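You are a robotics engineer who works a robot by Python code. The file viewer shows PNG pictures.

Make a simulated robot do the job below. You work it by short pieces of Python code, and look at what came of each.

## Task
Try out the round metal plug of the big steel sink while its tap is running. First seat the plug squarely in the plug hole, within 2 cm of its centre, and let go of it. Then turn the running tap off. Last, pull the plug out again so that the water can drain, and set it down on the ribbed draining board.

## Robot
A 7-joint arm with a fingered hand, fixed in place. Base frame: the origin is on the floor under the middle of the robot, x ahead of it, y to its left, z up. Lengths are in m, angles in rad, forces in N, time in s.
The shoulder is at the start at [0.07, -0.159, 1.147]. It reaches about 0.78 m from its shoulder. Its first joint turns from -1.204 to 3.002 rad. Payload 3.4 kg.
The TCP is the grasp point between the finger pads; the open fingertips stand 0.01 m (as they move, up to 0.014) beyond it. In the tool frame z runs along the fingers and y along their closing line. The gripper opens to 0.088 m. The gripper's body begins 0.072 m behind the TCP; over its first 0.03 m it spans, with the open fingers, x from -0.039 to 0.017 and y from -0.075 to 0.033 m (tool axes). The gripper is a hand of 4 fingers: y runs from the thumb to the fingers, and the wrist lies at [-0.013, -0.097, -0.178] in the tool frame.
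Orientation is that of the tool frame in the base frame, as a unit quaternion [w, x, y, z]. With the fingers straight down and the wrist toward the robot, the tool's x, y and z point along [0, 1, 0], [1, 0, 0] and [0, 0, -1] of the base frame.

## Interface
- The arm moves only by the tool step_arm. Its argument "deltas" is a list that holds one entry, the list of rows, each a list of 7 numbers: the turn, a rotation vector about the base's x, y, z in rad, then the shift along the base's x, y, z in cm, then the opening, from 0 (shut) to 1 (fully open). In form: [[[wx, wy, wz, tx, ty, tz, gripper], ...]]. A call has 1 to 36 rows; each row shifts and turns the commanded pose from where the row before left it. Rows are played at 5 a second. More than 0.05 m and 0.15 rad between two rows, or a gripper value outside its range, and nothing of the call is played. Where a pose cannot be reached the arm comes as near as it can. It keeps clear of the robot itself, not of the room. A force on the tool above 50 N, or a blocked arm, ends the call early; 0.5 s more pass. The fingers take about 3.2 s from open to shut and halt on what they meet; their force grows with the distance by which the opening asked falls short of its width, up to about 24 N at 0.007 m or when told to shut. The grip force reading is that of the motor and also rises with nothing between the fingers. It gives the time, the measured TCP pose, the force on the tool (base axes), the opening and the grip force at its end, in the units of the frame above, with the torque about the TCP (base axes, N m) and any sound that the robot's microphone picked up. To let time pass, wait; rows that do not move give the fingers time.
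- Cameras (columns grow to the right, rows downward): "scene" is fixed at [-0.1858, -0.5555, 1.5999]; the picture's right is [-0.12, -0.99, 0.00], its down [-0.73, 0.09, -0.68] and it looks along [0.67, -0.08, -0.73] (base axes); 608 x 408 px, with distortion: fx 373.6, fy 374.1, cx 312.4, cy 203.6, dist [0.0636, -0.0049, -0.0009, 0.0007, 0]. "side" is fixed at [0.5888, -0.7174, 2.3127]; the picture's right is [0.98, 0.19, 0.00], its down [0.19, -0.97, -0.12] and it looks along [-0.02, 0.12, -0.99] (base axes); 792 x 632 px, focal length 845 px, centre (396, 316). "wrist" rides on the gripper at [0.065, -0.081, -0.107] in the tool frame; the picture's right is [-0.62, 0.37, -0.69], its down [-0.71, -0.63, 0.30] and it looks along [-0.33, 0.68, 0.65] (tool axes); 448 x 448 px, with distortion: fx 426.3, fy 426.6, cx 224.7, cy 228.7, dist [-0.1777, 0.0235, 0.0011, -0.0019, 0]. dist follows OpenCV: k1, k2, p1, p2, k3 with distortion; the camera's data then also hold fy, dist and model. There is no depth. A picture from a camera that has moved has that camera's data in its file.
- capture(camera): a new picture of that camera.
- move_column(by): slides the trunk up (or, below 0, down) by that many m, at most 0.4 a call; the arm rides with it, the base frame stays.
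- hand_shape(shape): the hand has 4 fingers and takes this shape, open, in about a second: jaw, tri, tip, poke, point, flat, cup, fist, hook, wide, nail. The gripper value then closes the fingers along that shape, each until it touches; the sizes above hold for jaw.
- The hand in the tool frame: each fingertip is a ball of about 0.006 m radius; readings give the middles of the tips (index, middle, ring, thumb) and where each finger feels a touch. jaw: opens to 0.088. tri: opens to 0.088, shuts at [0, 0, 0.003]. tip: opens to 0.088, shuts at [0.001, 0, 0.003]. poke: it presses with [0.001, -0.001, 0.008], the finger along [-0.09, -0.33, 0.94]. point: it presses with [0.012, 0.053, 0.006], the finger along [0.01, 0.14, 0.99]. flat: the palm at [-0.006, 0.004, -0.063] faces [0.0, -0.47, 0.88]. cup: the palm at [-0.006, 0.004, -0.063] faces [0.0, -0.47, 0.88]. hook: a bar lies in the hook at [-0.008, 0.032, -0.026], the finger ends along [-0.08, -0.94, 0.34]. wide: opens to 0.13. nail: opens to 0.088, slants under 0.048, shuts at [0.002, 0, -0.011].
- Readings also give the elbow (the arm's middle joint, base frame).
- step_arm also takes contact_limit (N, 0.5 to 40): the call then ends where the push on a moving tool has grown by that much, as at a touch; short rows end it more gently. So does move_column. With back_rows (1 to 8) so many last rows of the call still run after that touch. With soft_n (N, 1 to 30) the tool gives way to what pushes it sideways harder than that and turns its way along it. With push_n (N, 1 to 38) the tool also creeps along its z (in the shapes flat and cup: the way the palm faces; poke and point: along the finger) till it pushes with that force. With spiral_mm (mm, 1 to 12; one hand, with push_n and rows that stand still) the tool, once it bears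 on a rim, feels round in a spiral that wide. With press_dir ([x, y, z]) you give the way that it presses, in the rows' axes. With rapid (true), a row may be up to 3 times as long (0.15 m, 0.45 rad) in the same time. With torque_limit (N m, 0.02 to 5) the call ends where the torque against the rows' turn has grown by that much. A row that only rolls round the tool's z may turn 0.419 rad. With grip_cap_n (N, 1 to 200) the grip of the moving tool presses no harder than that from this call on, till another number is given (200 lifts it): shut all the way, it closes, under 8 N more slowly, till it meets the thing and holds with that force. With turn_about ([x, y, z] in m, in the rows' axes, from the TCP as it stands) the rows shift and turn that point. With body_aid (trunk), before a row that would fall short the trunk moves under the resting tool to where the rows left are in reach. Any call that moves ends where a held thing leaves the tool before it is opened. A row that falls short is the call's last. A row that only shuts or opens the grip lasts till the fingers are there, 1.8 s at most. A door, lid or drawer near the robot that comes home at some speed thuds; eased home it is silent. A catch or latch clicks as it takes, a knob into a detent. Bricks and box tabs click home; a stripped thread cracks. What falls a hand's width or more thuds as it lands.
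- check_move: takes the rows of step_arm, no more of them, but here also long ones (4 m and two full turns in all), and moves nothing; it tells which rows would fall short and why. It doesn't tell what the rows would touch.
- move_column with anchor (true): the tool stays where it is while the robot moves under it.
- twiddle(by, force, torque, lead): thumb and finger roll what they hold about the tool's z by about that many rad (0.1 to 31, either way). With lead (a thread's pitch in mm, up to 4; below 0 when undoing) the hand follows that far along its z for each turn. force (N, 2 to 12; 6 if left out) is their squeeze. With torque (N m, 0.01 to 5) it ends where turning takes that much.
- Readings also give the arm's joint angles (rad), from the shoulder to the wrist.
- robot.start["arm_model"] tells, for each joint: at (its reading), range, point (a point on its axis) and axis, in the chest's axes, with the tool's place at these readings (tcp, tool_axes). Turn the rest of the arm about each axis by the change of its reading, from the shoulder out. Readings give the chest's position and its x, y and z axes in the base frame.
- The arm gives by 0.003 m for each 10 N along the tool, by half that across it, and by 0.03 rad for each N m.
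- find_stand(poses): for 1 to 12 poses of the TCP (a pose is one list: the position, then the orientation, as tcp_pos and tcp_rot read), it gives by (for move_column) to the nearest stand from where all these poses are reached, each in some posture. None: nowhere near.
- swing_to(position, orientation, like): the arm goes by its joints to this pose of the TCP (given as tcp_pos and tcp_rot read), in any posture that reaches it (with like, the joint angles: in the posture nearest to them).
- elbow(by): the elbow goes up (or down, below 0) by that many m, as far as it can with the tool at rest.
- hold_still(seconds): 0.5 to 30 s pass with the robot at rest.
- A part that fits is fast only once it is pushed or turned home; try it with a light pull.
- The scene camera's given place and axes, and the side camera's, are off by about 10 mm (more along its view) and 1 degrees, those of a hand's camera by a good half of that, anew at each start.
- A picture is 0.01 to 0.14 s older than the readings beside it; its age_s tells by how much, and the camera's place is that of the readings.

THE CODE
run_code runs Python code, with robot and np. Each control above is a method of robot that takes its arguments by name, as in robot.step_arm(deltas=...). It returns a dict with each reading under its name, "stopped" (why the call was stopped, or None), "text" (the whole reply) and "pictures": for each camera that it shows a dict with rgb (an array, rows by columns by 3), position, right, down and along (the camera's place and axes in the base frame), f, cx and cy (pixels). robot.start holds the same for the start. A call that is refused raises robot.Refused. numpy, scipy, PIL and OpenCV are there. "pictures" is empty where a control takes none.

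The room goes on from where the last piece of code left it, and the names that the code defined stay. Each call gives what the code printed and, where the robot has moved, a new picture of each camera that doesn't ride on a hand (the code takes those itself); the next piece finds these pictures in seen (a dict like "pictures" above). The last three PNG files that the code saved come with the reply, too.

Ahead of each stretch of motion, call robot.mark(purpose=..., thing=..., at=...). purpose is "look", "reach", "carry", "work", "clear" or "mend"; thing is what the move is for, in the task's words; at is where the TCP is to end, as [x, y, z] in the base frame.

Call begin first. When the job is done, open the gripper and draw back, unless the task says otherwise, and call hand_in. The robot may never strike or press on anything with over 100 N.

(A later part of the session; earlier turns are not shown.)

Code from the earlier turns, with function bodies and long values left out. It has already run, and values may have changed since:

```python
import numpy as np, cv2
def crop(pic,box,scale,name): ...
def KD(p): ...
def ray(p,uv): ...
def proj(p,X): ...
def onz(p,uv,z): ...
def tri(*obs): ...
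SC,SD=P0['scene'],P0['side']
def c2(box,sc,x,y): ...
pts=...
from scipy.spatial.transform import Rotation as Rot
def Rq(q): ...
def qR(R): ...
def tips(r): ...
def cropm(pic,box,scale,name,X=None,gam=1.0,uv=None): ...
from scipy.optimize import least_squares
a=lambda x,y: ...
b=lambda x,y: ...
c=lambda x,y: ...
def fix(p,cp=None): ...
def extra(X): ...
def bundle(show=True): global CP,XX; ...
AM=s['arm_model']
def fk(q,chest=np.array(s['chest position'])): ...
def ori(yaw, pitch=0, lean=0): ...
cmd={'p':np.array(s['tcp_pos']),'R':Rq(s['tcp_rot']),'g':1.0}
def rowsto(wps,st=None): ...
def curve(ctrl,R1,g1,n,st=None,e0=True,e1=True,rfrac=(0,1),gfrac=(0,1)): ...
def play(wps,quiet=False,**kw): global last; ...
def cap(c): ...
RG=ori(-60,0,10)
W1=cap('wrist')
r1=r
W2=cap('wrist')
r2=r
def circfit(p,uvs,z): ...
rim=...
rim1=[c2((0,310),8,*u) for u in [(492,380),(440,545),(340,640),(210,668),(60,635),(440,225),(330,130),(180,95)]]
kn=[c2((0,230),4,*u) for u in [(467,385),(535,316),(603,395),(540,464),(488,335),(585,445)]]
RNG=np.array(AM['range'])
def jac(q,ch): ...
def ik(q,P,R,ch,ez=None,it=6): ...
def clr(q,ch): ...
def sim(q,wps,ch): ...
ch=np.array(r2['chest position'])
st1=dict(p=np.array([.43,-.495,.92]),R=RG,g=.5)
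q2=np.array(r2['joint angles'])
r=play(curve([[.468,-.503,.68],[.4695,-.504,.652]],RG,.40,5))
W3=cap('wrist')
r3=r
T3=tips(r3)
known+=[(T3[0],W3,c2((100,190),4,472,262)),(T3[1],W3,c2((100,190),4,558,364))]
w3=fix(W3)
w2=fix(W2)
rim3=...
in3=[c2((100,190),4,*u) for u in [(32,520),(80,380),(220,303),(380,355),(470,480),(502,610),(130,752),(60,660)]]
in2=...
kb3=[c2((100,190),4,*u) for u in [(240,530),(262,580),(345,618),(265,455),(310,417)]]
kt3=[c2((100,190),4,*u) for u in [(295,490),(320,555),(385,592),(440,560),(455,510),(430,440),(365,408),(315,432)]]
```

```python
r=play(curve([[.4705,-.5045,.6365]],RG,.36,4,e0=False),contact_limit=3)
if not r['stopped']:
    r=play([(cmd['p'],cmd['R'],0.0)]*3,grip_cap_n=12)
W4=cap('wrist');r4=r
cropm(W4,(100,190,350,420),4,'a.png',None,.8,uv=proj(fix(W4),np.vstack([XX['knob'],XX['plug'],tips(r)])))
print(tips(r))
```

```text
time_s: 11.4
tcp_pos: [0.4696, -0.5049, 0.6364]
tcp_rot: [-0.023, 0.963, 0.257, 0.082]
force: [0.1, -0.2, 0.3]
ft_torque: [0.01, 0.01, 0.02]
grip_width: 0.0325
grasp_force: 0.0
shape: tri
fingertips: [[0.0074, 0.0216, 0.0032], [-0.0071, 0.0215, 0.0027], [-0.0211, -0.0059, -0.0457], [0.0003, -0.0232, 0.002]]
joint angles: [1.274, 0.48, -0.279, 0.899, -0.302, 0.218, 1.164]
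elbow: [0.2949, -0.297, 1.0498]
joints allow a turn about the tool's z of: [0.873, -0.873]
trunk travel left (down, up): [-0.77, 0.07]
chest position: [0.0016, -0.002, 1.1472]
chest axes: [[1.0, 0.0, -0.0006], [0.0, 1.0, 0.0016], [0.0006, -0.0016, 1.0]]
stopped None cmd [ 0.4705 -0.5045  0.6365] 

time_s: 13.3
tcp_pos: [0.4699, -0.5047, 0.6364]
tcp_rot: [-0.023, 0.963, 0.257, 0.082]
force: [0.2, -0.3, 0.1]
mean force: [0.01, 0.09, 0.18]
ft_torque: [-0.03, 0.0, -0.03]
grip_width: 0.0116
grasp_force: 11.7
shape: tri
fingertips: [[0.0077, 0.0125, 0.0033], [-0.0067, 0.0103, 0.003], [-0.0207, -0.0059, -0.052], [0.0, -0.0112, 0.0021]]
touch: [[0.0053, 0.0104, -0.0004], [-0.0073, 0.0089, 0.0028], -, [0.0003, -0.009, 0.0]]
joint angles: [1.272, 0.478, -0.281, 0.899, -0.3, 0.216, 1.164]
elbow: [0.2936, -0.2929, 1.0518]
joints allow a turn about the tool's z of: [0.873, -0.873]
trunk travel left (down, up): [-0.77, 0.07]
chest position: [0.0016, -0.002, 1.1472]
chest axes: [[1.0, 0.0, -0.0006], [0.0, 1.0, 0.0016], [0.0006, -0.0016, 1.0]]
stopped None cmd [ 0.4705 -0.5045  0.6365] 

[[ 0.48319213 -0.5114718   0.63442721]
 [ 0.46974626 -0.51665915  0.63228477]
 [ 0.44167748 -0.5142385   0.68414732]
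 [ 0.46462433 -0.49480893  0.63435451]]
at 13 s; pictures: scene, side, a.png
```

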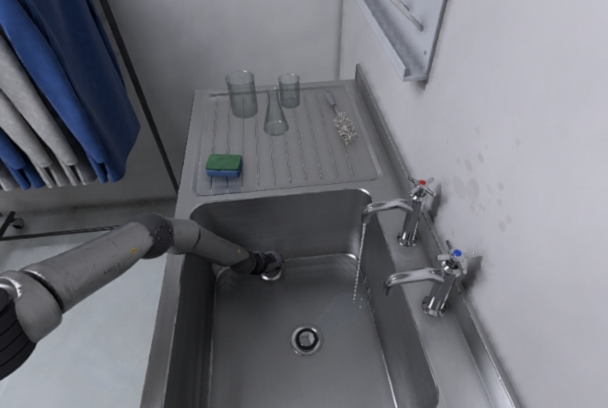

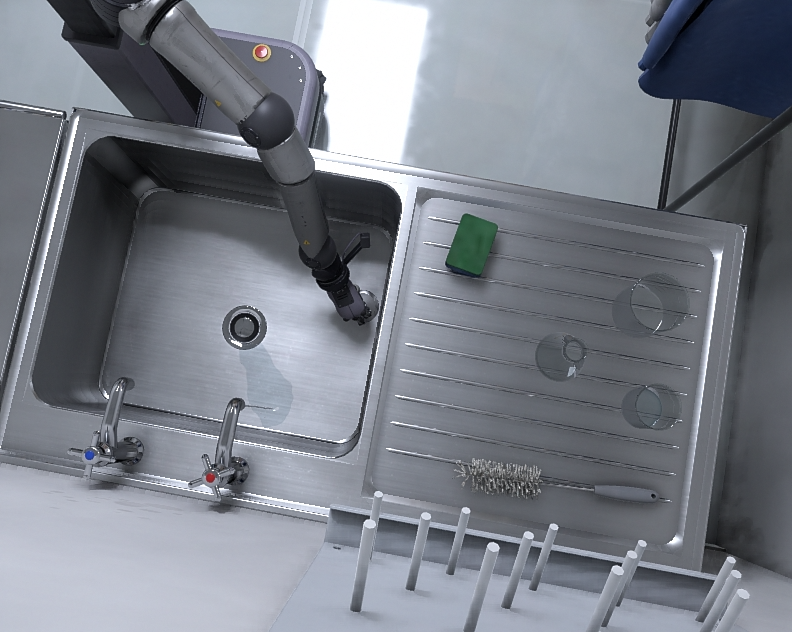

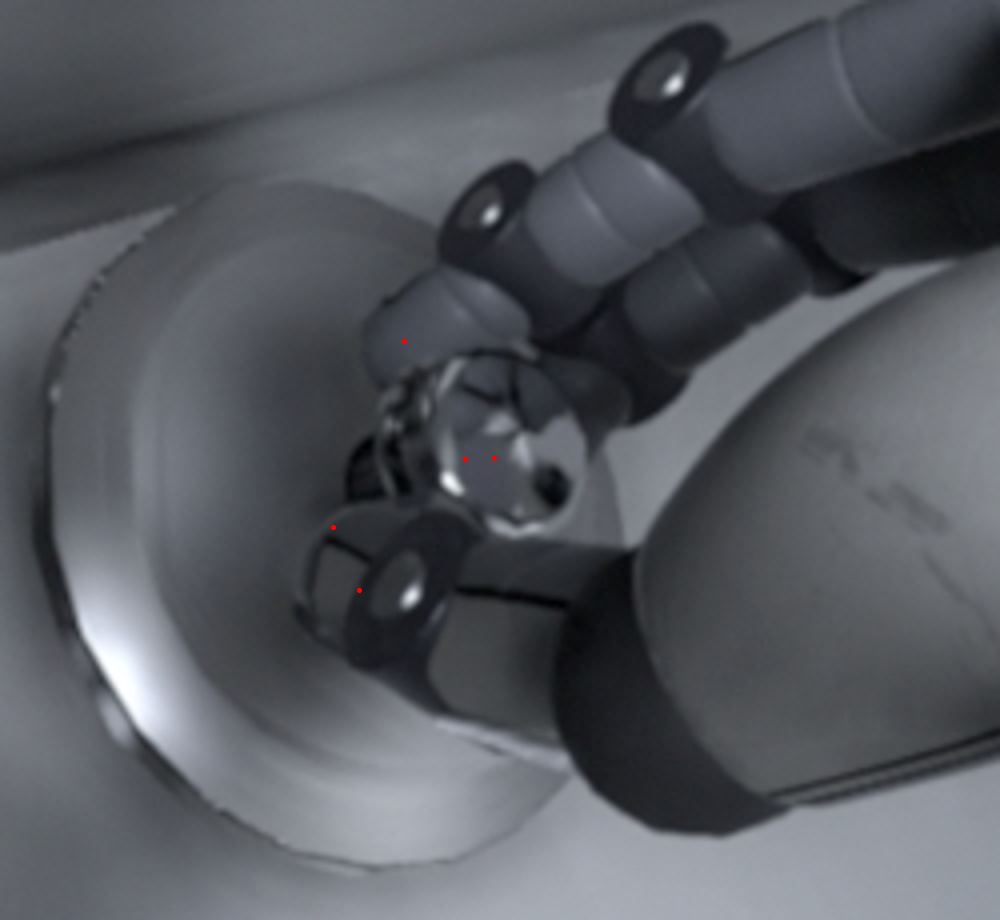

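```python
def discfit(p,uvs,R0,c0,knob=None,h=.0225):
    p=fix(p);rays=[ray(p,u) for u in uvs]
    def f(x):
        n=np.array([x[3],x[4],1.]);n/=np.linalg.norm(n);o=[]
        for a,d in rays:
            Q=a+d*((x[:3]-a)@n)/(d@n);o.append((np.linalg.norm(Q-x[:3])-R0)*1000/.3)
        if knob is not None:o+=list(proj(p,x[:3]+n*h)[0]-knob)
        return o
    o=least_squares(f,np.r_[c0,0,0],x_scale=[.001]*3+[.02]*2);return o.x[:3].round(4),np.degrees(o.x[3:]).round(1),round(o.cost,2)
rim4=[c2((100,190),4,*u) for u in [(35,500),(50,390),(110,262),(180,205),(290,180),(400,215),(622,530),(560,780),(470,852),(360,870),(220,812),(105,722),(60,620)]]
print(discfit(W3,rim3,.0341,XX['plug'],c2((100,190),4,377,495)))
print(discfit(W4,rim4,.0341,XX['plug'],c2((100,190),4,512,437)),discfit(W4,rim4,.0341,XX['plug']))
sd_,sc_=fix(SD),fix(SC)
for z in(.605,.612,.619):print(onz(sd_,pts['hole'][0][1],z),onz(sc_,pts['hole'][1][1],z))
robot.mark(purpose='carry',thing='round metal plug',at=[0.242,-0.589,0.63])
r=play(curve([[.465,-.506,.71],[.36,-.55,.73],[.25,-.587,.72],[.243,-.589,.69]],RG,0,13))
W5=cap('wrist');r5=r
cropm(W5,(0,190,350,448),3,'a.png',None,.8,uv=proj(fix(W5),np.vstack([XX['hole'],tips(r)])))
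print('clear',clr(np.array(r['joint angles']),np.array(r['chest position'])))
```

```text
(array([ 0.4705, -0.5056,  0.6195]), array([-0.4,  1.1]), np.float64(0.27))
(array([ 0.4714, -0.508 ,  0.6217]), array([-2.2, -2.7]), np.float64(12.63)) (array([ 0.4714, -0.5082,  0.6212]), array([-2.3, -2.2]), np.float64(11.08))
[ 0.23988429 -0.58868552  0.605     ] [ 0.24885773 -0.58990623  0.605     ]
[ 0.24132943 -0.58921449  0.612     ] [ 0.24578417 -0.58966267  0.612     ]
[ 0.24277456 -0.58974346  0.619     ] [ 0.2427106  -0.58941911  0.619     ]
time_s: 16.4
tcp_pos: [0.2434, -0.5886, 0.6896]
tcp_rot: [-0.023, 0.963, 0.257, 0.083]
force: [-0.2, 0.0, -0.8]
ft_torque: [0.03, -0.02, 0.03]
grip_width: 0.012
grasp_force: 12.3
shape: tri
fingertips: [[0.0065, 0.0112, 0.0027], [-0.0078, 0.0105, 0.0016], [-0.0214, -0.0028, -0.0551], [0.0, -0.0112, 0.0021]]
touch: [[0.0061, 0.0106, -0.0016], [-0.0077, 0.0089, 0.0024], -, [0.0014, -0.0091, 0.0003]]
joint angles: [1.518, 0.904, -0.482, 1.422, -0.665, 0.759, 1.1]
elbow: [0.2314, -0.3866, 1.1138]
joints allow a turn about the tool's z of: [2.094, -1.222]
trunk travel left (down, up): [-0.77, 0.07]
chest position: [0.0006, -0.0026, 1.1472]
chest axes: [[1.0, 0.0, -0.0001], [0.0, 1.0, 0.0021], [0.0001, -0.0021, 1.0]]
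stopped None cmd [ 0.243 -0.589  0.69 ] 

clear 0.17
at 16 s; pictures: scene, side, a.png
```

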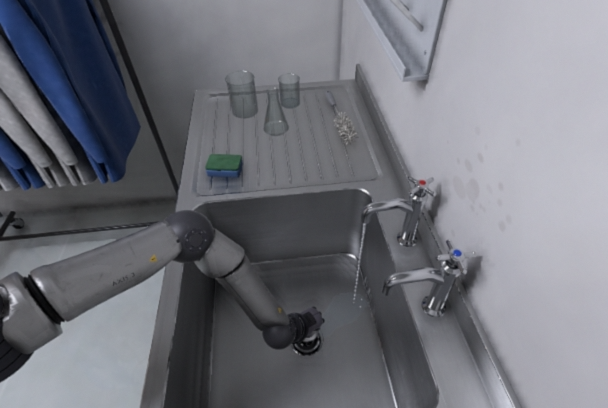

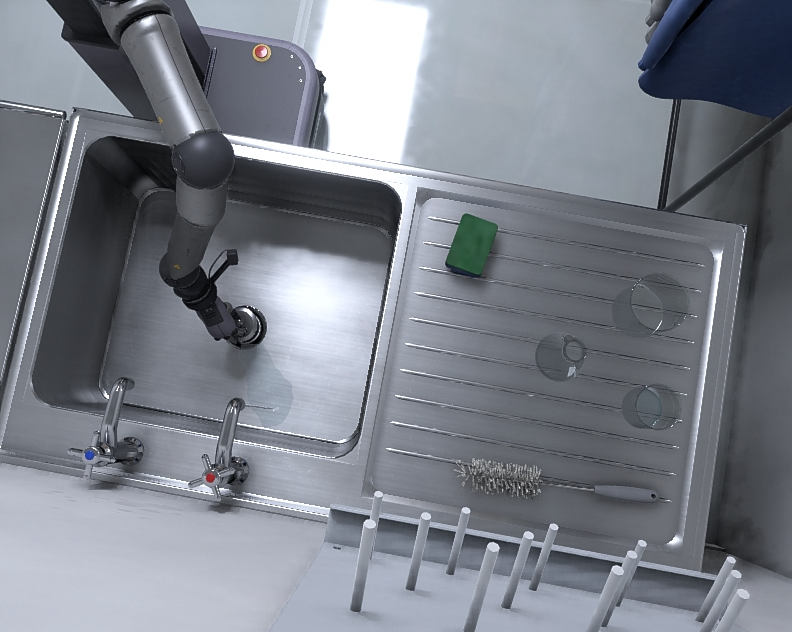

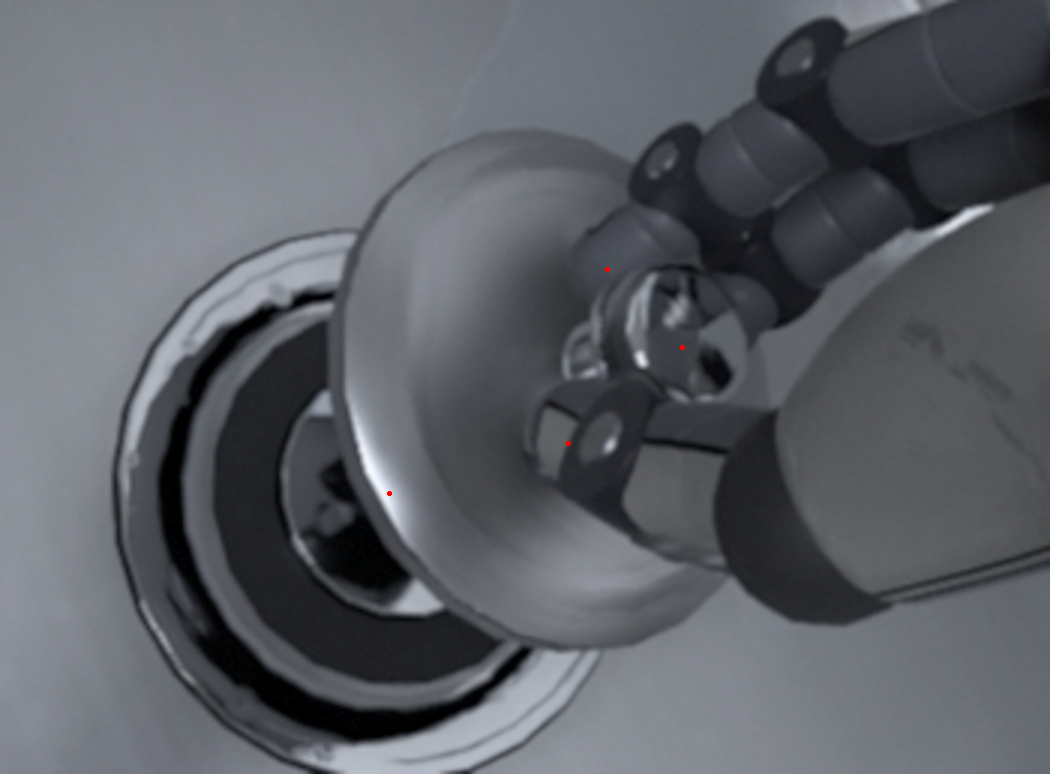

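```python
k=lambda L:[c2((0,190),3,*u) for u in L]
rim5=k([(620,160),(530,130),(450,147),(390,193),(350,265),(336,360),(350,460),(400,550),(470,615),(560,647),(640,642),(700,602),(766,385)])
print(discfit(W5,rim5,.0341,np.array([.243,-.589,.675])),discfit(W5,rim5,.0341,np.array([.243,-.589,.675]),k([(692,335)])[0]))
ho=k([(345,229),(250,252),(180,310),(130,400),(114,500),(135,610),(195,705),(270,762),(450,768),(520,745),(598,662)])
hd=k([(325,322),(262,360),(222,430),(215,510),(245,600),(320,665),(410,683),(490,650)])
hi=k([(325,390),(290,432),(280,500),(305,570),(370,612),(440,614)])
for z in np.arange(.604,.626,.003):
    print(round(z,3),circfit(fix(W5),ho,z),circfit(fix(W5),hd,z)[:2],circfit(fix(W5),hi,z)[:2],onz(sd_,pts['hole'][0][1],z).round(4))
```

```text
(array([ 0.245 , -0.5927,  0.6752]), array([-4.9, -2.3]), np.float64(1.83)) (array([ 0.245 , -0.5926,  0.6755]), array([-5. , -2.6]), np.float64(2.5))
0.604 (array([ 0.2428, -0.5982]), np.float64(0.0488), np.float64(0.00063)) (array([ 0.2428, -0.5979]), np.float64(0.0323)) (array([ 0.2424, -0.5989]), np.float64(0.022)) [ 0.2397 -0.5886  0.604 ]
0.607 (array([ 0.2428, -0.5967]), np.float64(0.0481), np.float64(0.00062)) (array([ 0.2427, -0.5964]), np.float64(0.0319)) (array([ 0.2424, -0.5974]), np.float64(0.0217)) [ 0.2403 -0.5888  0.607 ]
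0.61 (array([ 0.2427, -0.5952]), np.float64(0.0474), np.float64(0.00061)) (array([ 0.2427, -0.595 ]), np.float64(0.0314)) (array([ 0.2424, -0.5959]), np.float64(0.0214)) [ 0.2409 -0.5891  0.61  ]
0.613 (array([ 0.2427, -0.5937]), np.float64(0.0467), np.float64(0.0006)) (array([ 0.2427, -0.5935]), np.float64(0.0309)) (array([ 0.2424, -0.5944]), np.float64(0.0211)) [ 0.2415 -0.5893  0.613 ]
0.616 (array([ 0.2427, -0.5922]), np.float64(0.046), np.float64(0.00059)) (array([ 0.2426, -0.592 ]), np.float64(0.0305)) (array([ 0.2423, -0.5929]), np.float64(0.0208)) [ 0.2422 -0.5895  0.616 ]
0.619 (array([ 0.2426, -0.5907]), np.float64(0.0453), np.float64(0.00058)) (array([ 0.2426, -0.5905]), np.float64(0.03)) (array([ 0.2423, -0.5914]), np.float64(0.0204)) [ 0.2428 -0.5897  0.619 ]
0.622 (array([ 0.2426, -0.5892]), np.float64(0.0446), np.float64(0.00057)) (array([ 0.2426, -0.589 ]), np.float64(0.0295)) (array([ 0.2423, -0.5899]), np.float64(0.0201)) [ 0.2434 -0.59    0.622 ]
0.625 (array([ 0.2426, -0.5877]), np.float64(0.0439), np.float64(0.00056)) (array([ 0.2425, -0.5875]), np.float64(0.0291)) (array([ 0.2422, -0.5884]), np.float64(0.0198)) [ 0.244  -0.5902  0.625 ]
at 16 s; pictures: none, as the robot has not moved
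```

```python
def level(nd):
    n=np.r_[np.radians(nd),1];n/=np.linalg.norm(n);v=np.cross(n,[0,0,1]);return Rot.from_rotvec(v/np.linalg.norm(v)*np.arcsin(np.linalg.norm(v)))
dR=level([-5,-2.4]);RS=dR*RG
off=dR.apply(np.array(r5['tcp_pos'])-[.245,-.5927,.6753])
HOLE=np.array([.2426,-.5902,.621]);tgt=HOLE+off;print(tgt)
robot.mark(purpose='carry',thing='round metal plug',at=[float(x) for x in tgt.round(4)])
r=play(curve([tgt+[0,0,.03],tgt+[0,0,.011]],RS,0,4,e1=False),quiet=True)
r=play(curve([tgt+[0,0,-.013]],RS,0,10,e0=False,e1=False),contact_limit=3)
W6=cap('wrist');r6=r
cropm(W6,(0,190,350,448),3,'a.png',None,.8,uv=proj(fix(W6),np.vstack([XX['hole'],tips(r)])))
```

```text
[ 0.24224071 -0.58550446  0.63520151]
time_s: 19.9
tcp_pos: [0.242, -0.5852, 0.6327]
tcp_rot: [-0.013, 0.965, 0.259, 0.035]
force: [-0.7, -0.3, 0.6]
ft_torque: [-0.01, 0.01, 0.01]
grip_width: 0.0121
grasp_force: 11.7
shape: tri
fingertips: [[0.0066, 0.0106, 0.0033], [-0.0075, 0.0092, 0.0021], [-0.0214, -0.0028, -0.0551], [0.0, -0.0112, 0.0021]]
touch: [[0.0061, 0.0092, -0.0006], [-0.0093, 0.0089, 0.0031], -, [0.0017, -0.0092, -0.0003]]
joint angles: [1.239, 0.84, -0.288, 1.241, -0.504, 0.648, 1.023]
elbow: [0.2311, -0.3718, 1.0608]
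joints allow a turn about the tool's z of: [1.745, -1.047]
trunk travel left (down, up): [-0.769, 0.071]
chest position: [0.0006, -0.0023, 1.1471]
chest axes: [[1.0, 0.0, -0.0001], [0.0, 1.0, 0.0019], [0.0001, -0.0019, 1.0]]
stopped in row 8: the force on the tool changed by as much as was asked; the commanded pose now lies on the row's line, as far along as the tool got
stopped stopped in row 8: the force on the tool changed by as much as was asked; the commanded pose now lies on the row's line, as far along as the tool got cmd [ 0.242  -0.5852  0.6327]
at 20 s; pictures: scene, side, a.png
```

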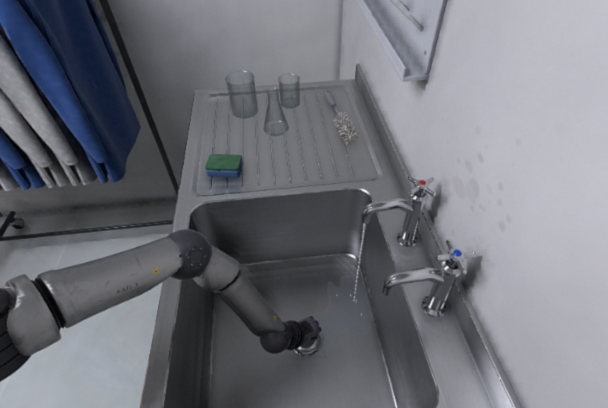

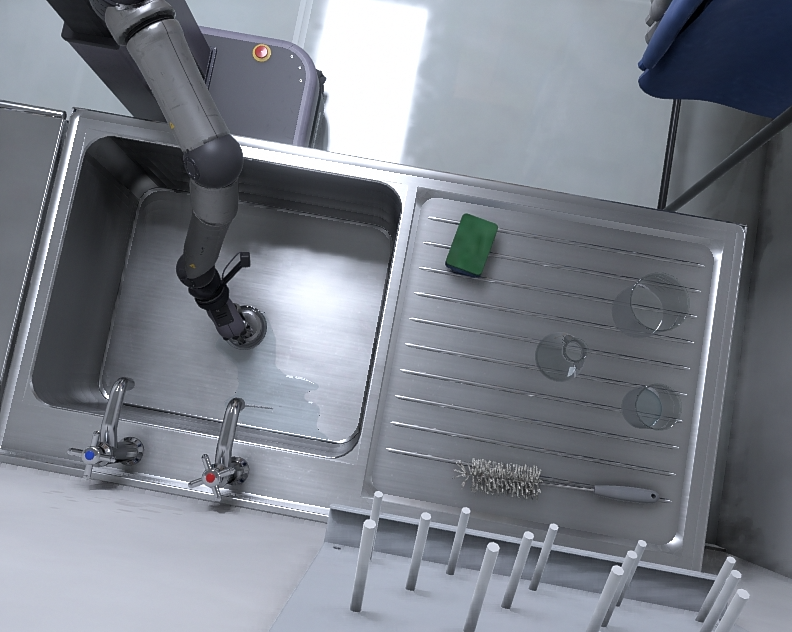

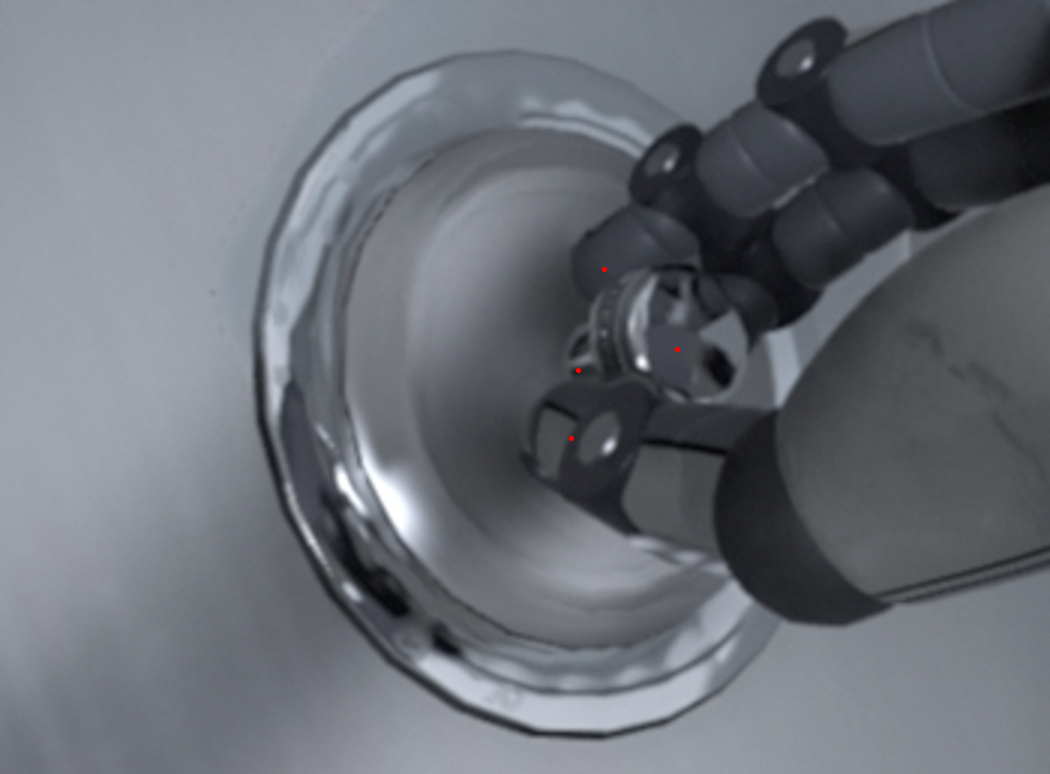

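```python
rim6=k([(625,158),(530,128),(455,143),(395,190),(355,265),(342,360),(352,450),(405,550),(480,617),(560,646),(640,643),(705,600),(775,385)])
ho6=k([(660,108),(560,58),(470,53),(360,102),(290,190),(253,330),(262,450),(320,590),(440,700),(540,736),(660,722),(740,668),(778,620)])
print(discfit(W6,rim6,.0341,HOLE,k([(692,333)])[0]))
for z in np.arange(.610,.622,.002):print(round(z,3),circfit(fix(W6),ho6,z),circfit(fix(W5),ho,z))
TAP=XX['red'].copy();print(TAP,XX['blue'],XX['redbase'],XX['spout'])
for z in (1.07,1.076,1.082):
  A=np.array([onz(sd_,c2((50,360),5,*uv),z) for uv in [(774,472),(926,549),(843,705),(692,627)]]);print(z,A.mean(0).round(4))
for u,v in [((777,480),(400,212)),((918,552),(385,108)),((841,697),(522,113)),((700,624),(533,207))]:
    print(tri((sd_,c2((50,360),5,*u)),(sc_,c2((345,160),6,*v))))
print('spout top',tri((sd_,c2((50,360),5,872,430)),(sc_,c2((345,160),6,325,245))))
print('wall',onz(sd_,(270,508),.955))
S6=cap('side');cropm(S6,(175,385,285,505),8,'a.png',None,.8)
C6=cap('scene');cropm(C6,(395,165,450,215),16,'b.png',None,.8)
```

```text
(array([ 0.2419, -0.5896,  0.6192]), array([0.5, 0.8]), np.float64(4.33))
0.61 (array([ 0.2418, -0.5969]), np.float64(0.0481), np.float64(0.00025)) (array([ 0.2427, -0.5952]), np.float64(0.0474), np.float64(0.00061))
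0.612 (array([ 0.2419, -0.5954]), np.float64(0.0474), np.float64(0.00025)) (array([ 0.2427, -0.5942]), np.float64(0.0469), np.float64(0.0006))
0.614 (array([ 0.2421, -0.5938]), np.float64(0.0467), np.float64(0.00025)) (array([ 0.2427, -0.5932]), np.float64(0.0465), np.float64(0.0006))
0.616 (array([ 0.2422, -0.5922]), np.float64(0.046), np.float64(0.00024)) (array([ 0.2427, -0.5922]), np.float64(0.046), np.float64(0.00059))
0.618 (array([ 0.2423, -0.5906]), np.float64(0.0453), np.float64(0.00024)) (array([ 0.2426, -0.5912]), np.float64(0.0455), np.float64(0.00058))
0.62 (array([ 0.2424, -0.5891]), np.float64(0.0447), np.float64(0.00024)) (array([ 0.2426, -0.5902]), np.float64(0.0451), np.float64(0.00058))
0.622 (array([ 0.2425, -0.5875]), np.float64(0.044), np.float64(0.00023)) (array([ 0.2426, -0.5892]), np.float64(0.0446), np.float64(0.00057))
[ 0.33416314 -0.84840114  1.08653133] [ 0.1548233  -0.84817271  1.08757398] [ 0.3343181  -0.84860228  0.90176974] [ 0.33397164 -0.73941959  0.978024  ]
1.07 [ 0.3329 -0.8494  1.07  ]
1.076 [ 0.3341 -0.8488  1.076 ]
1.082 [ 0.3354 -0.8481  1.082 ]
(array([ 0.3168, -0.8218,  1.0703]), [0.0015, 0.0015])
(array([ 0.3634, -0.8325,  1.0747]), [0.0005, 0.0005])
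(array([ 0.3504, -0.8769,  1.0783]), [0.0005, 0.0005])
(array([ 0.3055, -0.8642,  1.0779]), [0.0001, 0.0001])
spout top (array([ 0.3346, -0.8054,  1.0382]), [0.0022, 0.0022])
wall [ 0.41094307 -0.89194838  0.955     ]
at 24 s; pictures: a.png, b.png
```

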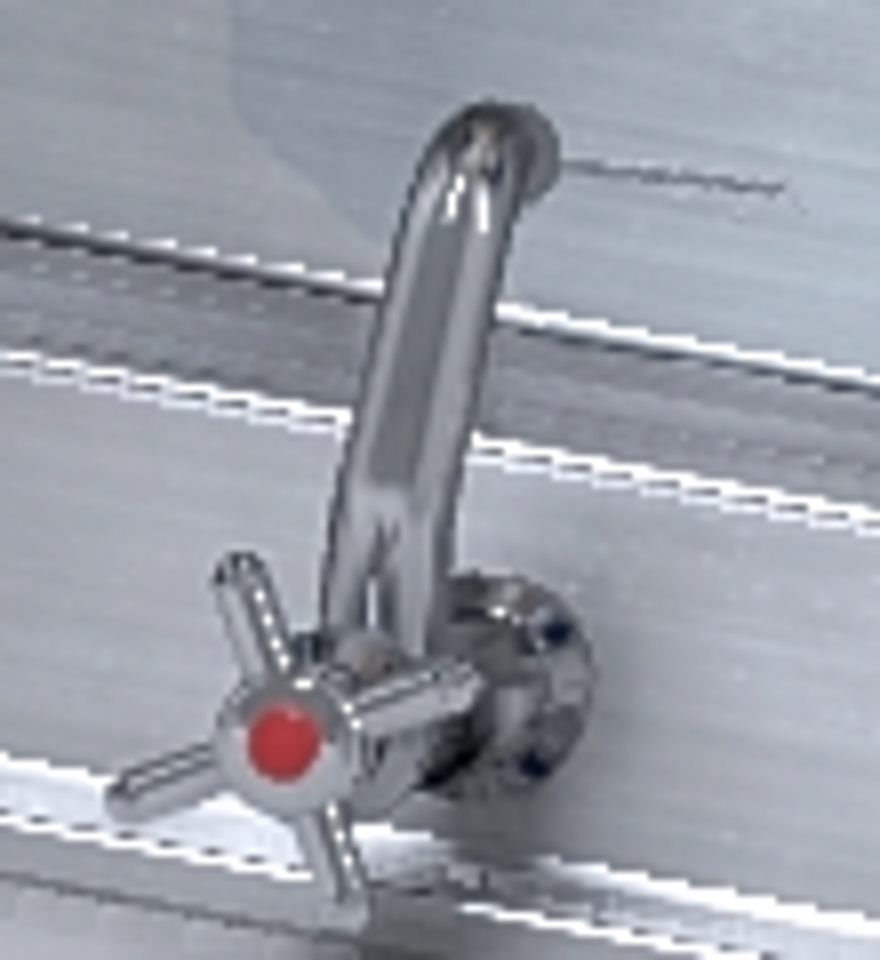

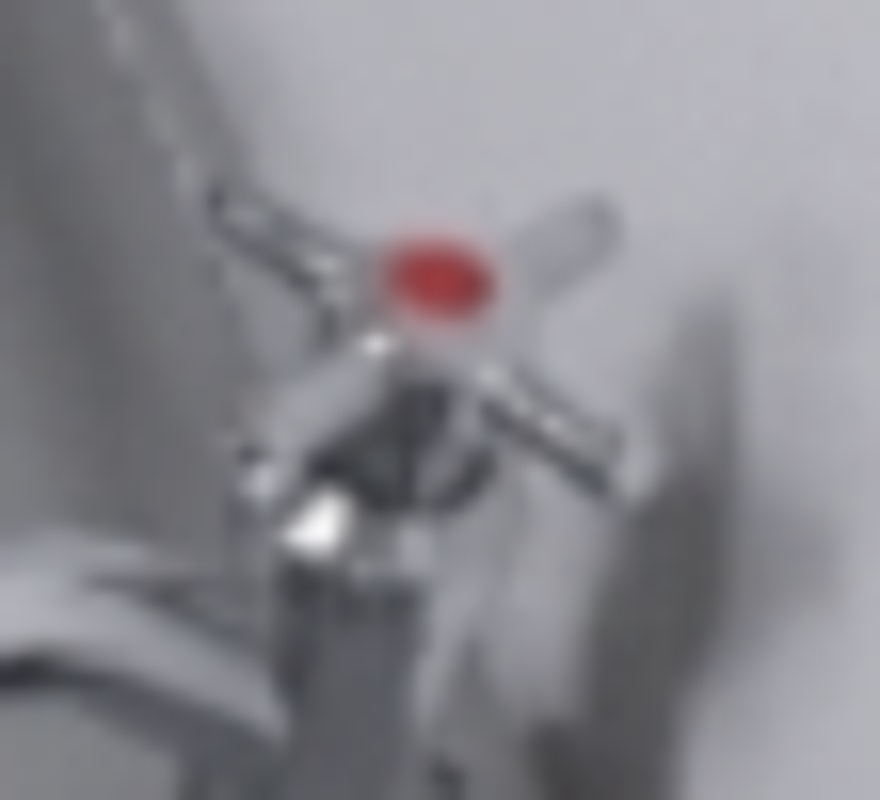

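```python
IT=np.array([.007,.006,.003])
def tappose(ang,yaw,pitch=38,rr=.029,z=1.072):
    R=ori(yaw,pitch,0);tip=np.array([TAP[0]+rr*np.cos(np.radians(ang)),TAP[1]+rr*np.sin(np.radians(ang)),z])
    return tip-R.apply(IT),R
Pa,Ra=tappose(157,-55);Ppre=Pa+[-.012,.022,.04];print(Pa,Ppre)
st=dict(p=cmd['p'],R=cmd['R'],g=.4)
up=curve([[.242,-.585,.95],[.245,-.60,1.17],Ppre],Ra,0,24,st=st,rfrac=(.15,1),gfrac=(.4,.9))
ch=np.array(r6['chest position'])
arc=[(*tappose(a_,-55-(157-a_)*.6),0) for a_ in np.arange(157,80,-10)]
for wp,q in zip(up+arc,sim(r6['joint angles'],up+arc,ch)): print(wp[0].round(3),q.round(2),fk(q,ch)[2][3].round(2),np.linalg.norm(fk(q,ch)[0]-wp[0]).round(4))
print(np.abs(np.linalg.norm(np.array(rowsto(up))[:,3:6],axis=1)).max())
print(robot.check_move(deltas=[rowsto(up+arc)])['text'])
```

```text
[ 0.29796315 -0.83569901  1.07067006] [ 0.28596315 -0.81369901  1.11067006]
[ 0.242 -0.585  0.639] [ 1.26  0.84 -0.3   1.26 -0.51  0.65  1.02] [ 0.23 -0.37  1.07] 0.0
[ 0.242 -0.585  0.651] [ 1.33  0.85 -0.35  1.31 -0.53  0.66  1.01] [ 0.24 -0.38  1.08] 0.0
[ 0.242 -0.585  0.669] [ 1.43  0.85 -0.42  1.38 -0.55  0.68  1.01] [ 0.24 -0.38  1.1 ] 0.0
[ 0.242 -0.585  0.693] [ 1.55  0.85 -0.51  1.47 -0.58  0.69  1.01] [ 0.24 -0.38  1.12] 0.0
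[ 0.242 -0.586  0.722] [ 1.69  0.82 -0.63  1.57 -0.62  0.7   1.02] [ 0.25 -0.38  1.15] 0.0
[ 0.242 -0.586  0.756] [ 1.81  0.77 -0.75  1.68 -0.62  0.75  1.02] [ 0.26 -0.37  1.17] 0.0
[ 0.242 -0.587  0.79 ] [ 1.9   0.71 -0.86  1.77 -0.61  0.81  1.01] [ 0.26 -0.36  1.19] 0.0
[ 0.243 -0.589  0.824] [ 1.99  0.65 -0.96  1.86 -0.62  0.85  1.02] [ 0.27 -0.35  1.22] 0.0
[ 0.243 -0.591  0.858] [ 2.06  0.59 -1.04  1.93 -0.64  0.89  1.03] [ 0.27 -0.34  1.24] 0.0
[ 0.244 -0.595  0.892] [ 2.12  0.54 -1.13  1.98 -0.67  0.92  1.05] [ 0.27 -0.32  1.26] 0.0
[ 0.245 -0.599  0.926] [ 2.18  0.48 -1.21  2.02 -0.7   0.93  1.08] [ 0.27 -0.31  1.27] 0.0
[ 0.246 -0.605  0.96 ] [ 2.24  0.43 -1.28  2.04 -0.74  0.94  1.11] [ 0.27 -0.3   1.29] 0.0
[ 0.247 -0.613  0.993] [ 2.28  0.39 -1.35  2.04 -0.79  0.95  1.15] [ 0.26 -0.29  1.31] 0.0
[ 0.25  -0.624  1.025] [ 2.32  0.36 -1.41  2.02 -0.84  0.94  1.19] [ 0.26 -0.28  1.32] 0.0
[ 0.252 -0.639  1.056] [ 2.36  0.34 -1.46  1.96 -0.88  0.93  1.24] [ 0.25 -0.28  1.33] 0.0
[ 0.256 -0.659  1.083] [ 2.38  0.36 -1.5   1.88 -0.92  0.92  1.29] [ 0.25 -0.28  1.33] 0.0
[ 0.261 -0.685  1.104] [ 2.4   0.4  -1.52  1.77 -0.93  0.9   1.33] [ 0.24 -0.3   1.33] 0.0
[ 0.267 -0.716  1.116] [ 2.4   0.48 -1.52  1.63 -0.93  0.87  1.36] [ 0.23 -0.31  1.32] 0.0
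[ 0.273 -0.744  1.12 ] [ 2.39  0.56 -1.51  1.49 -0.91  0.84  1.37] [ 0.22 -0.33  1.31] 0.0
[ 0.277 -0.767  1.12 ] [ 2.37  0.64 -1.5   1.37 -0.9   0.82  1.38] [ 0.22 -0.35  1.3 ] 0.0
[ 0.281 -0.786  1.117] [ 2.36  0.71 -1.48  1.26 -0.88  0.79  1.39] [ 0.21 -0.36  1.28] 0.0
[ 0.283 -0.8    1.114] [ 2.34  0.77 -1.46  1.17 -0.87  0.77  1.39] [ 0.2  -0.37  1.27] 0.0
[ 0.285 -0.809  1.112] [ 2.33  0.81 -1.45  1.11 -0.87  0.75  1.39] [ 0.2  -0.38  1.26] 0.0
[ 0.286 -0.814  1.111] [ 2.32  0.83 -1.44  1.08 -0.86  0.74  1.4 ] [ 0.2  -0.38  1.26] 0.0
[ 0.298 -0.836  1.071] [ 2.21  0.97 -1.29  0.87 -0.86  0.66  1.38] [ 0.18 -0.41  1.22] 0.0
[ 0.301 -0.83   1.071] [ 2.21  0.88 -1.28  0.99 -0.74  0.56  1.3 ] [ 0.2  -0.39  1.24] 0.0
[ 0.304 -0.825  1.071] [ 2.18  0.8  -1.26  1.07 -0.61  0.46  1.24] [ 0.22 -0.38  1.24] 0.0
[ 0.308 -0.821  1.071] [ 2.12  0.73 -1.25  1.11 -0.47  0.35  1.21] [ 0.24 -0.37  1.24] 0.0
[ 0.313 -0.817  1.071] [ 2.04  0.67 -1.26  1.11 -0.35  0.24  1.21] [ 0.25 -0.36  1.23] 0.0
[ 0.318 -0.815  1.071] [ 1.97  0.63 -1.27  1.08 -0.25  0.1   1.24] [ 0.27 -0.35  1.22] 0.0
[ 0.324 -0.813  1.071] [ 1.9   0.61 -1.28  1.02 -0.19 -0.06  1.29] [ 0.28 -0.34  1.21] 0.0
[ 0.33  -0.812  1.071] [ 1.84  0.61 -1.29  0.91 -0.15 -0.25  1.33] [ 0.28 -0.34  1.2 ] 0.0
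3.4208228345554903
every row is in reach
fingertips at the last pose, as now bent (base frame): [[0.336, -0.823, 1.074], [0.321, -0.82, 1.074], [0.314, -0.774, 1.112], [0.331, -0.805, 1.062]]
at 28 s; pictures: scene, side
```

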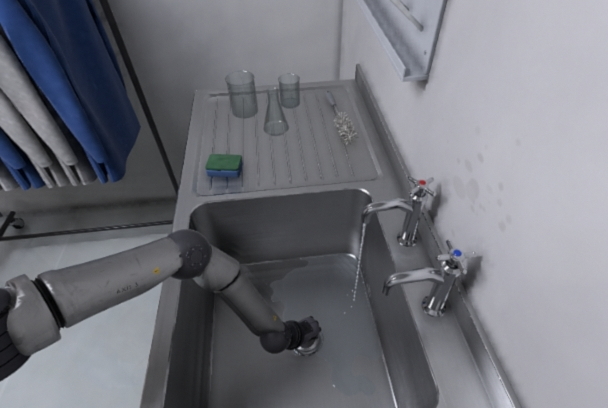

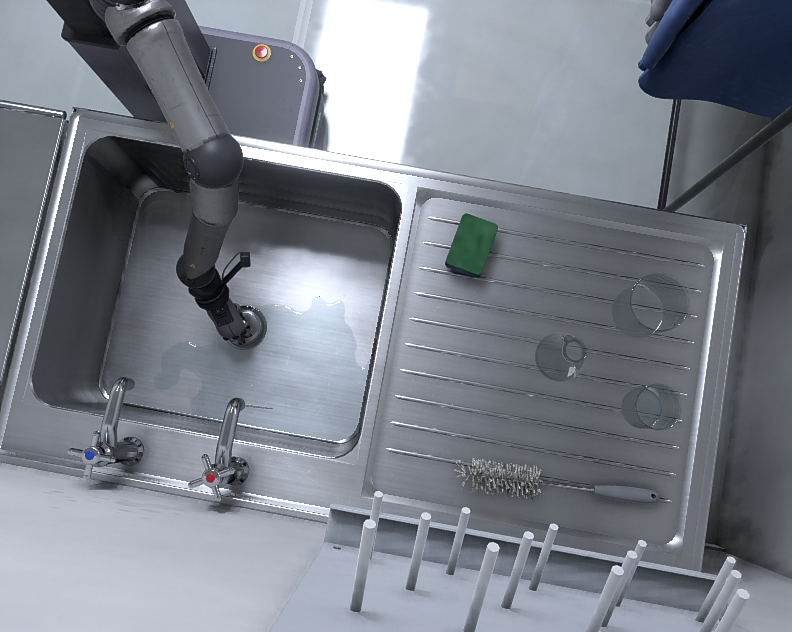

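```python
robot.mark(purpose='clear',thing='round metal plug',at=[0.242,-0.585,0.633])
r=play([(cmd['p'],cmd['R'],0.38)],quiet=True);print(r['grip_width'],r['force'],r.get('touch'))
assert r['grip_width']>.027
W7=cap('wrist');r7=r
robot.mark(purpose='reach',thing='running tap',at=[float(x) for x in Pa.round(4)])
r=play(curve([[.242,-.585,.90],[.25,-.65,1.15],Ppre],Ra,0,21,rfrac=(.15,1),gfrac=(.35,.85)))
W8=cap('wrist');r8=r
def arms(th,rr=.031,z=1.076): return np.array([[TAP[0]+rr*np.cos(np.radians(th+90*i)),TAP[1]+rr*np.sin(np.radians(th+90*i)),z] for i in range(4)])
cropm(W8,(0,0,448,448),2.4,'a.png',None,.8,uv=proj(fix(W8),np.vstack([TAP,arms(29),tips(r)])))
cropm(cap('side'),(205,290,285,365),8,'b.png',None,.9)
```

```text
0.0365 [-1.7, 0.2, 2.3] [None, [-0.0111, 0.022, 0.0085], None, None]
time_s: 34.3
tcp_pos: [0.2843, -0.8143, 1.1112]
tcp_rot: [0.309, 0.903, 0.283, 0.1]
force: [0.1, -0.3, -0.2]
ft_torque: [-0.01, 0.0, 0.0]
grip_width: 0.0002
grasp_force: 3.2
shape: tri
fingertips: [[0.0082, 0.0018, 0.0034], [-0.0069, 0.0019, 0.0027], [-0.0204, -0.0049, -0.0498], [-0.0007, -0.0045, 0.0034]]
joint angles: [2.302, 0.815, -1.459, 1.093, -0.846, 0.763, 1.419]
elbow: [0.202, -0.3832, 1.2586]
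joints allow a turn about the tool's z of: [1.745, -0.698]
trunk travel left (down, up): [-0.769, 0.071]
chest position: [-0.0002, -0.0029, 1.1461]
chest axes: [[1.0, 0.0, 0.0], [0.0, 1.0, 0.0023], [0.0, -0.0023, 1.0]]
stopped None cmd [ 0.286  -0.8137  1.1107]
at 35 s; pictures: scene, side, a.png, b.png
```

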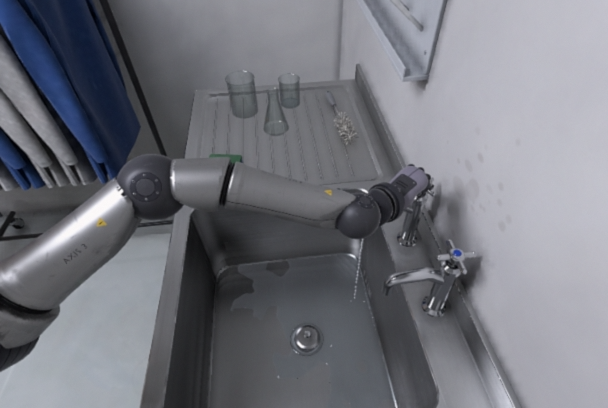

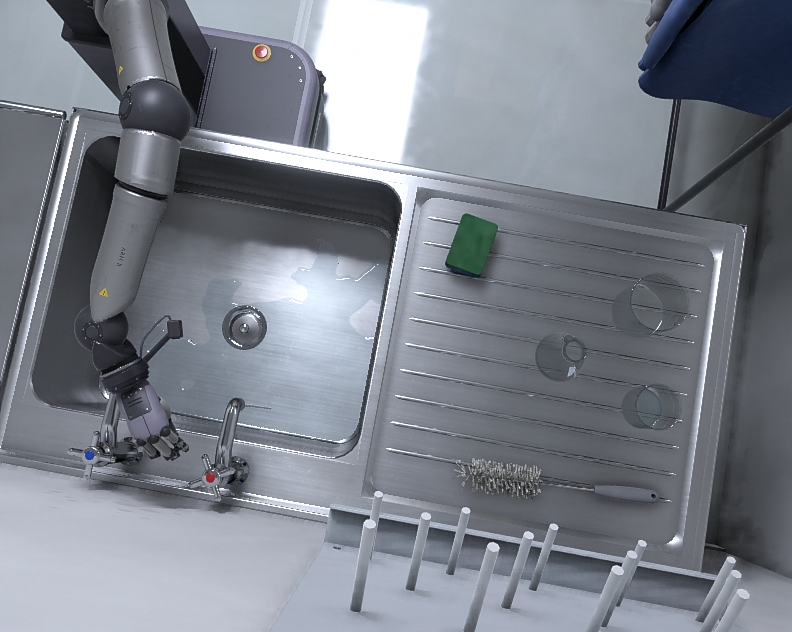

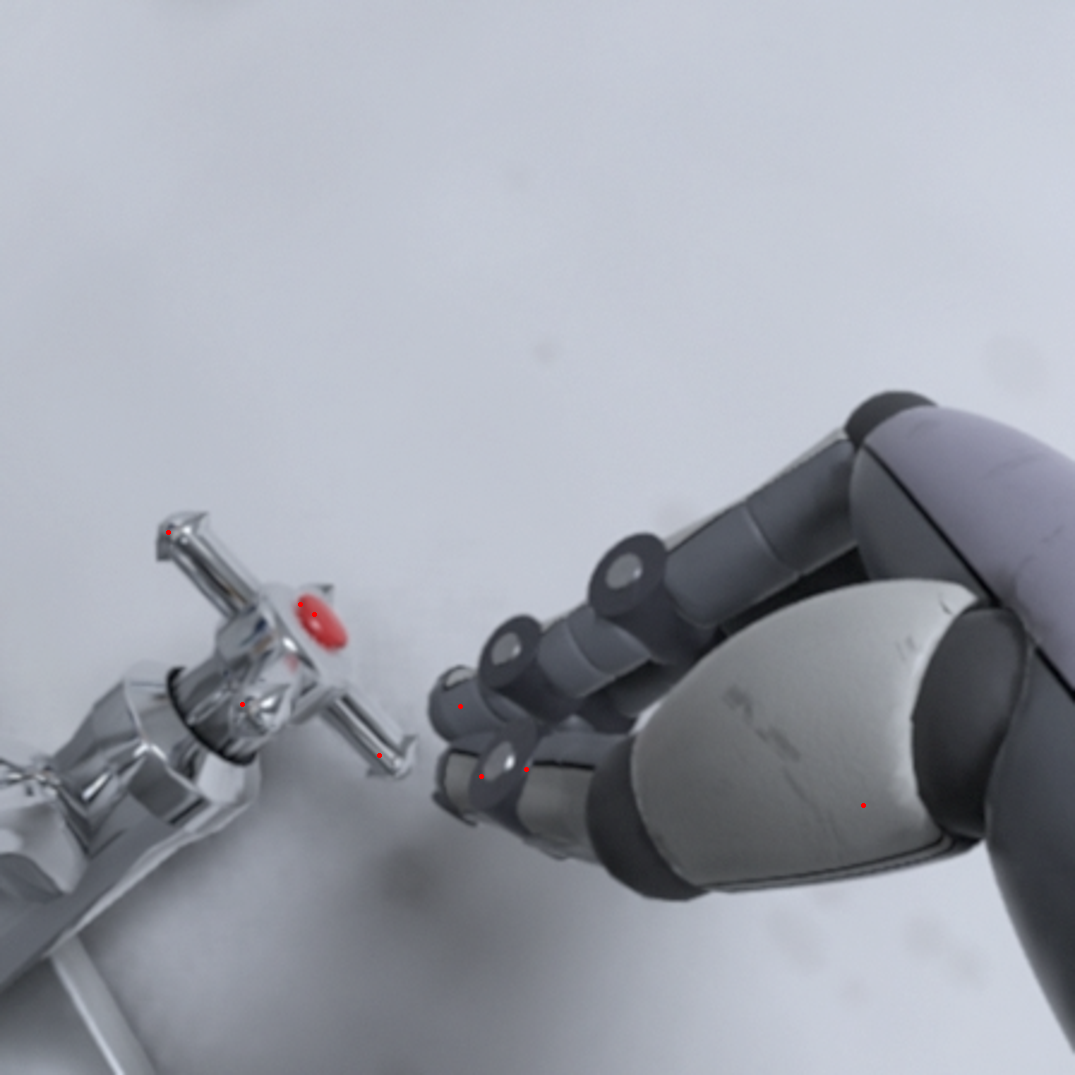

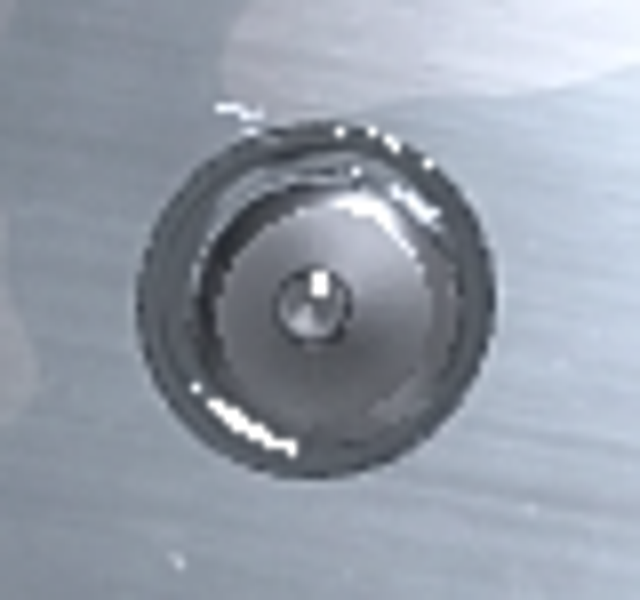

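```python
k8=lambda x,y:c2((0,0),2.4,x,y)
w8=fix(W8)
obs=[k8(180,534),k8(266,706),k8(393,757)]
def f(x):
    c=x[:3];A=np.array([[c[0]+x[5]*np.cos(x[3]+np.pi/2*i),c[1]+x[5]*np.sin(x[3]+np.pi/2*i),c[2]-x[4]] for i in range(3)])
    return np.r_[(proj(w8,A)-obs).ravel()/1.5,proj(w8,c)[0]-k8(321,622),(c-XX['red'])/.003,(x[3]-np.radians(29))/.02,(x[4]-.0105)/.003,(x[5]-.031)/.001]
o=least_squares(f,np.r_[XX['red'],.5,.0105,.031],x_scale=.01);print(o.x.round(4),np.degrees(o.x[3]),o.cost)
cropm(W8,(40,190,270,380),4.5,'a.png',None,.9)
S8=cap('side');cropm(S8,(120,400,260,510),7,'b.png',None,.8,uv=proj(fix(S8),tips(r8)))
print(tips(r8))
cropm(W7,(0,190,350,448),3,'c.png',None,.8)
```

```text
[ 0.3323 -0.8492  1.0866  0.5186  0.0084  0.031 ] 29.712996260029847 1.9966882973873956
[[ 0.29303943 -0.81247867  1.10966861]
 [ 0.28045374 -0.82083522  1.11019641]
 [ 0.24768634 -0.79784661  1.14737922]
 [ 0.28291364 -0.8134825   1.10574934]]
at 39 s; pictures: a.png, b.png, c.png
```

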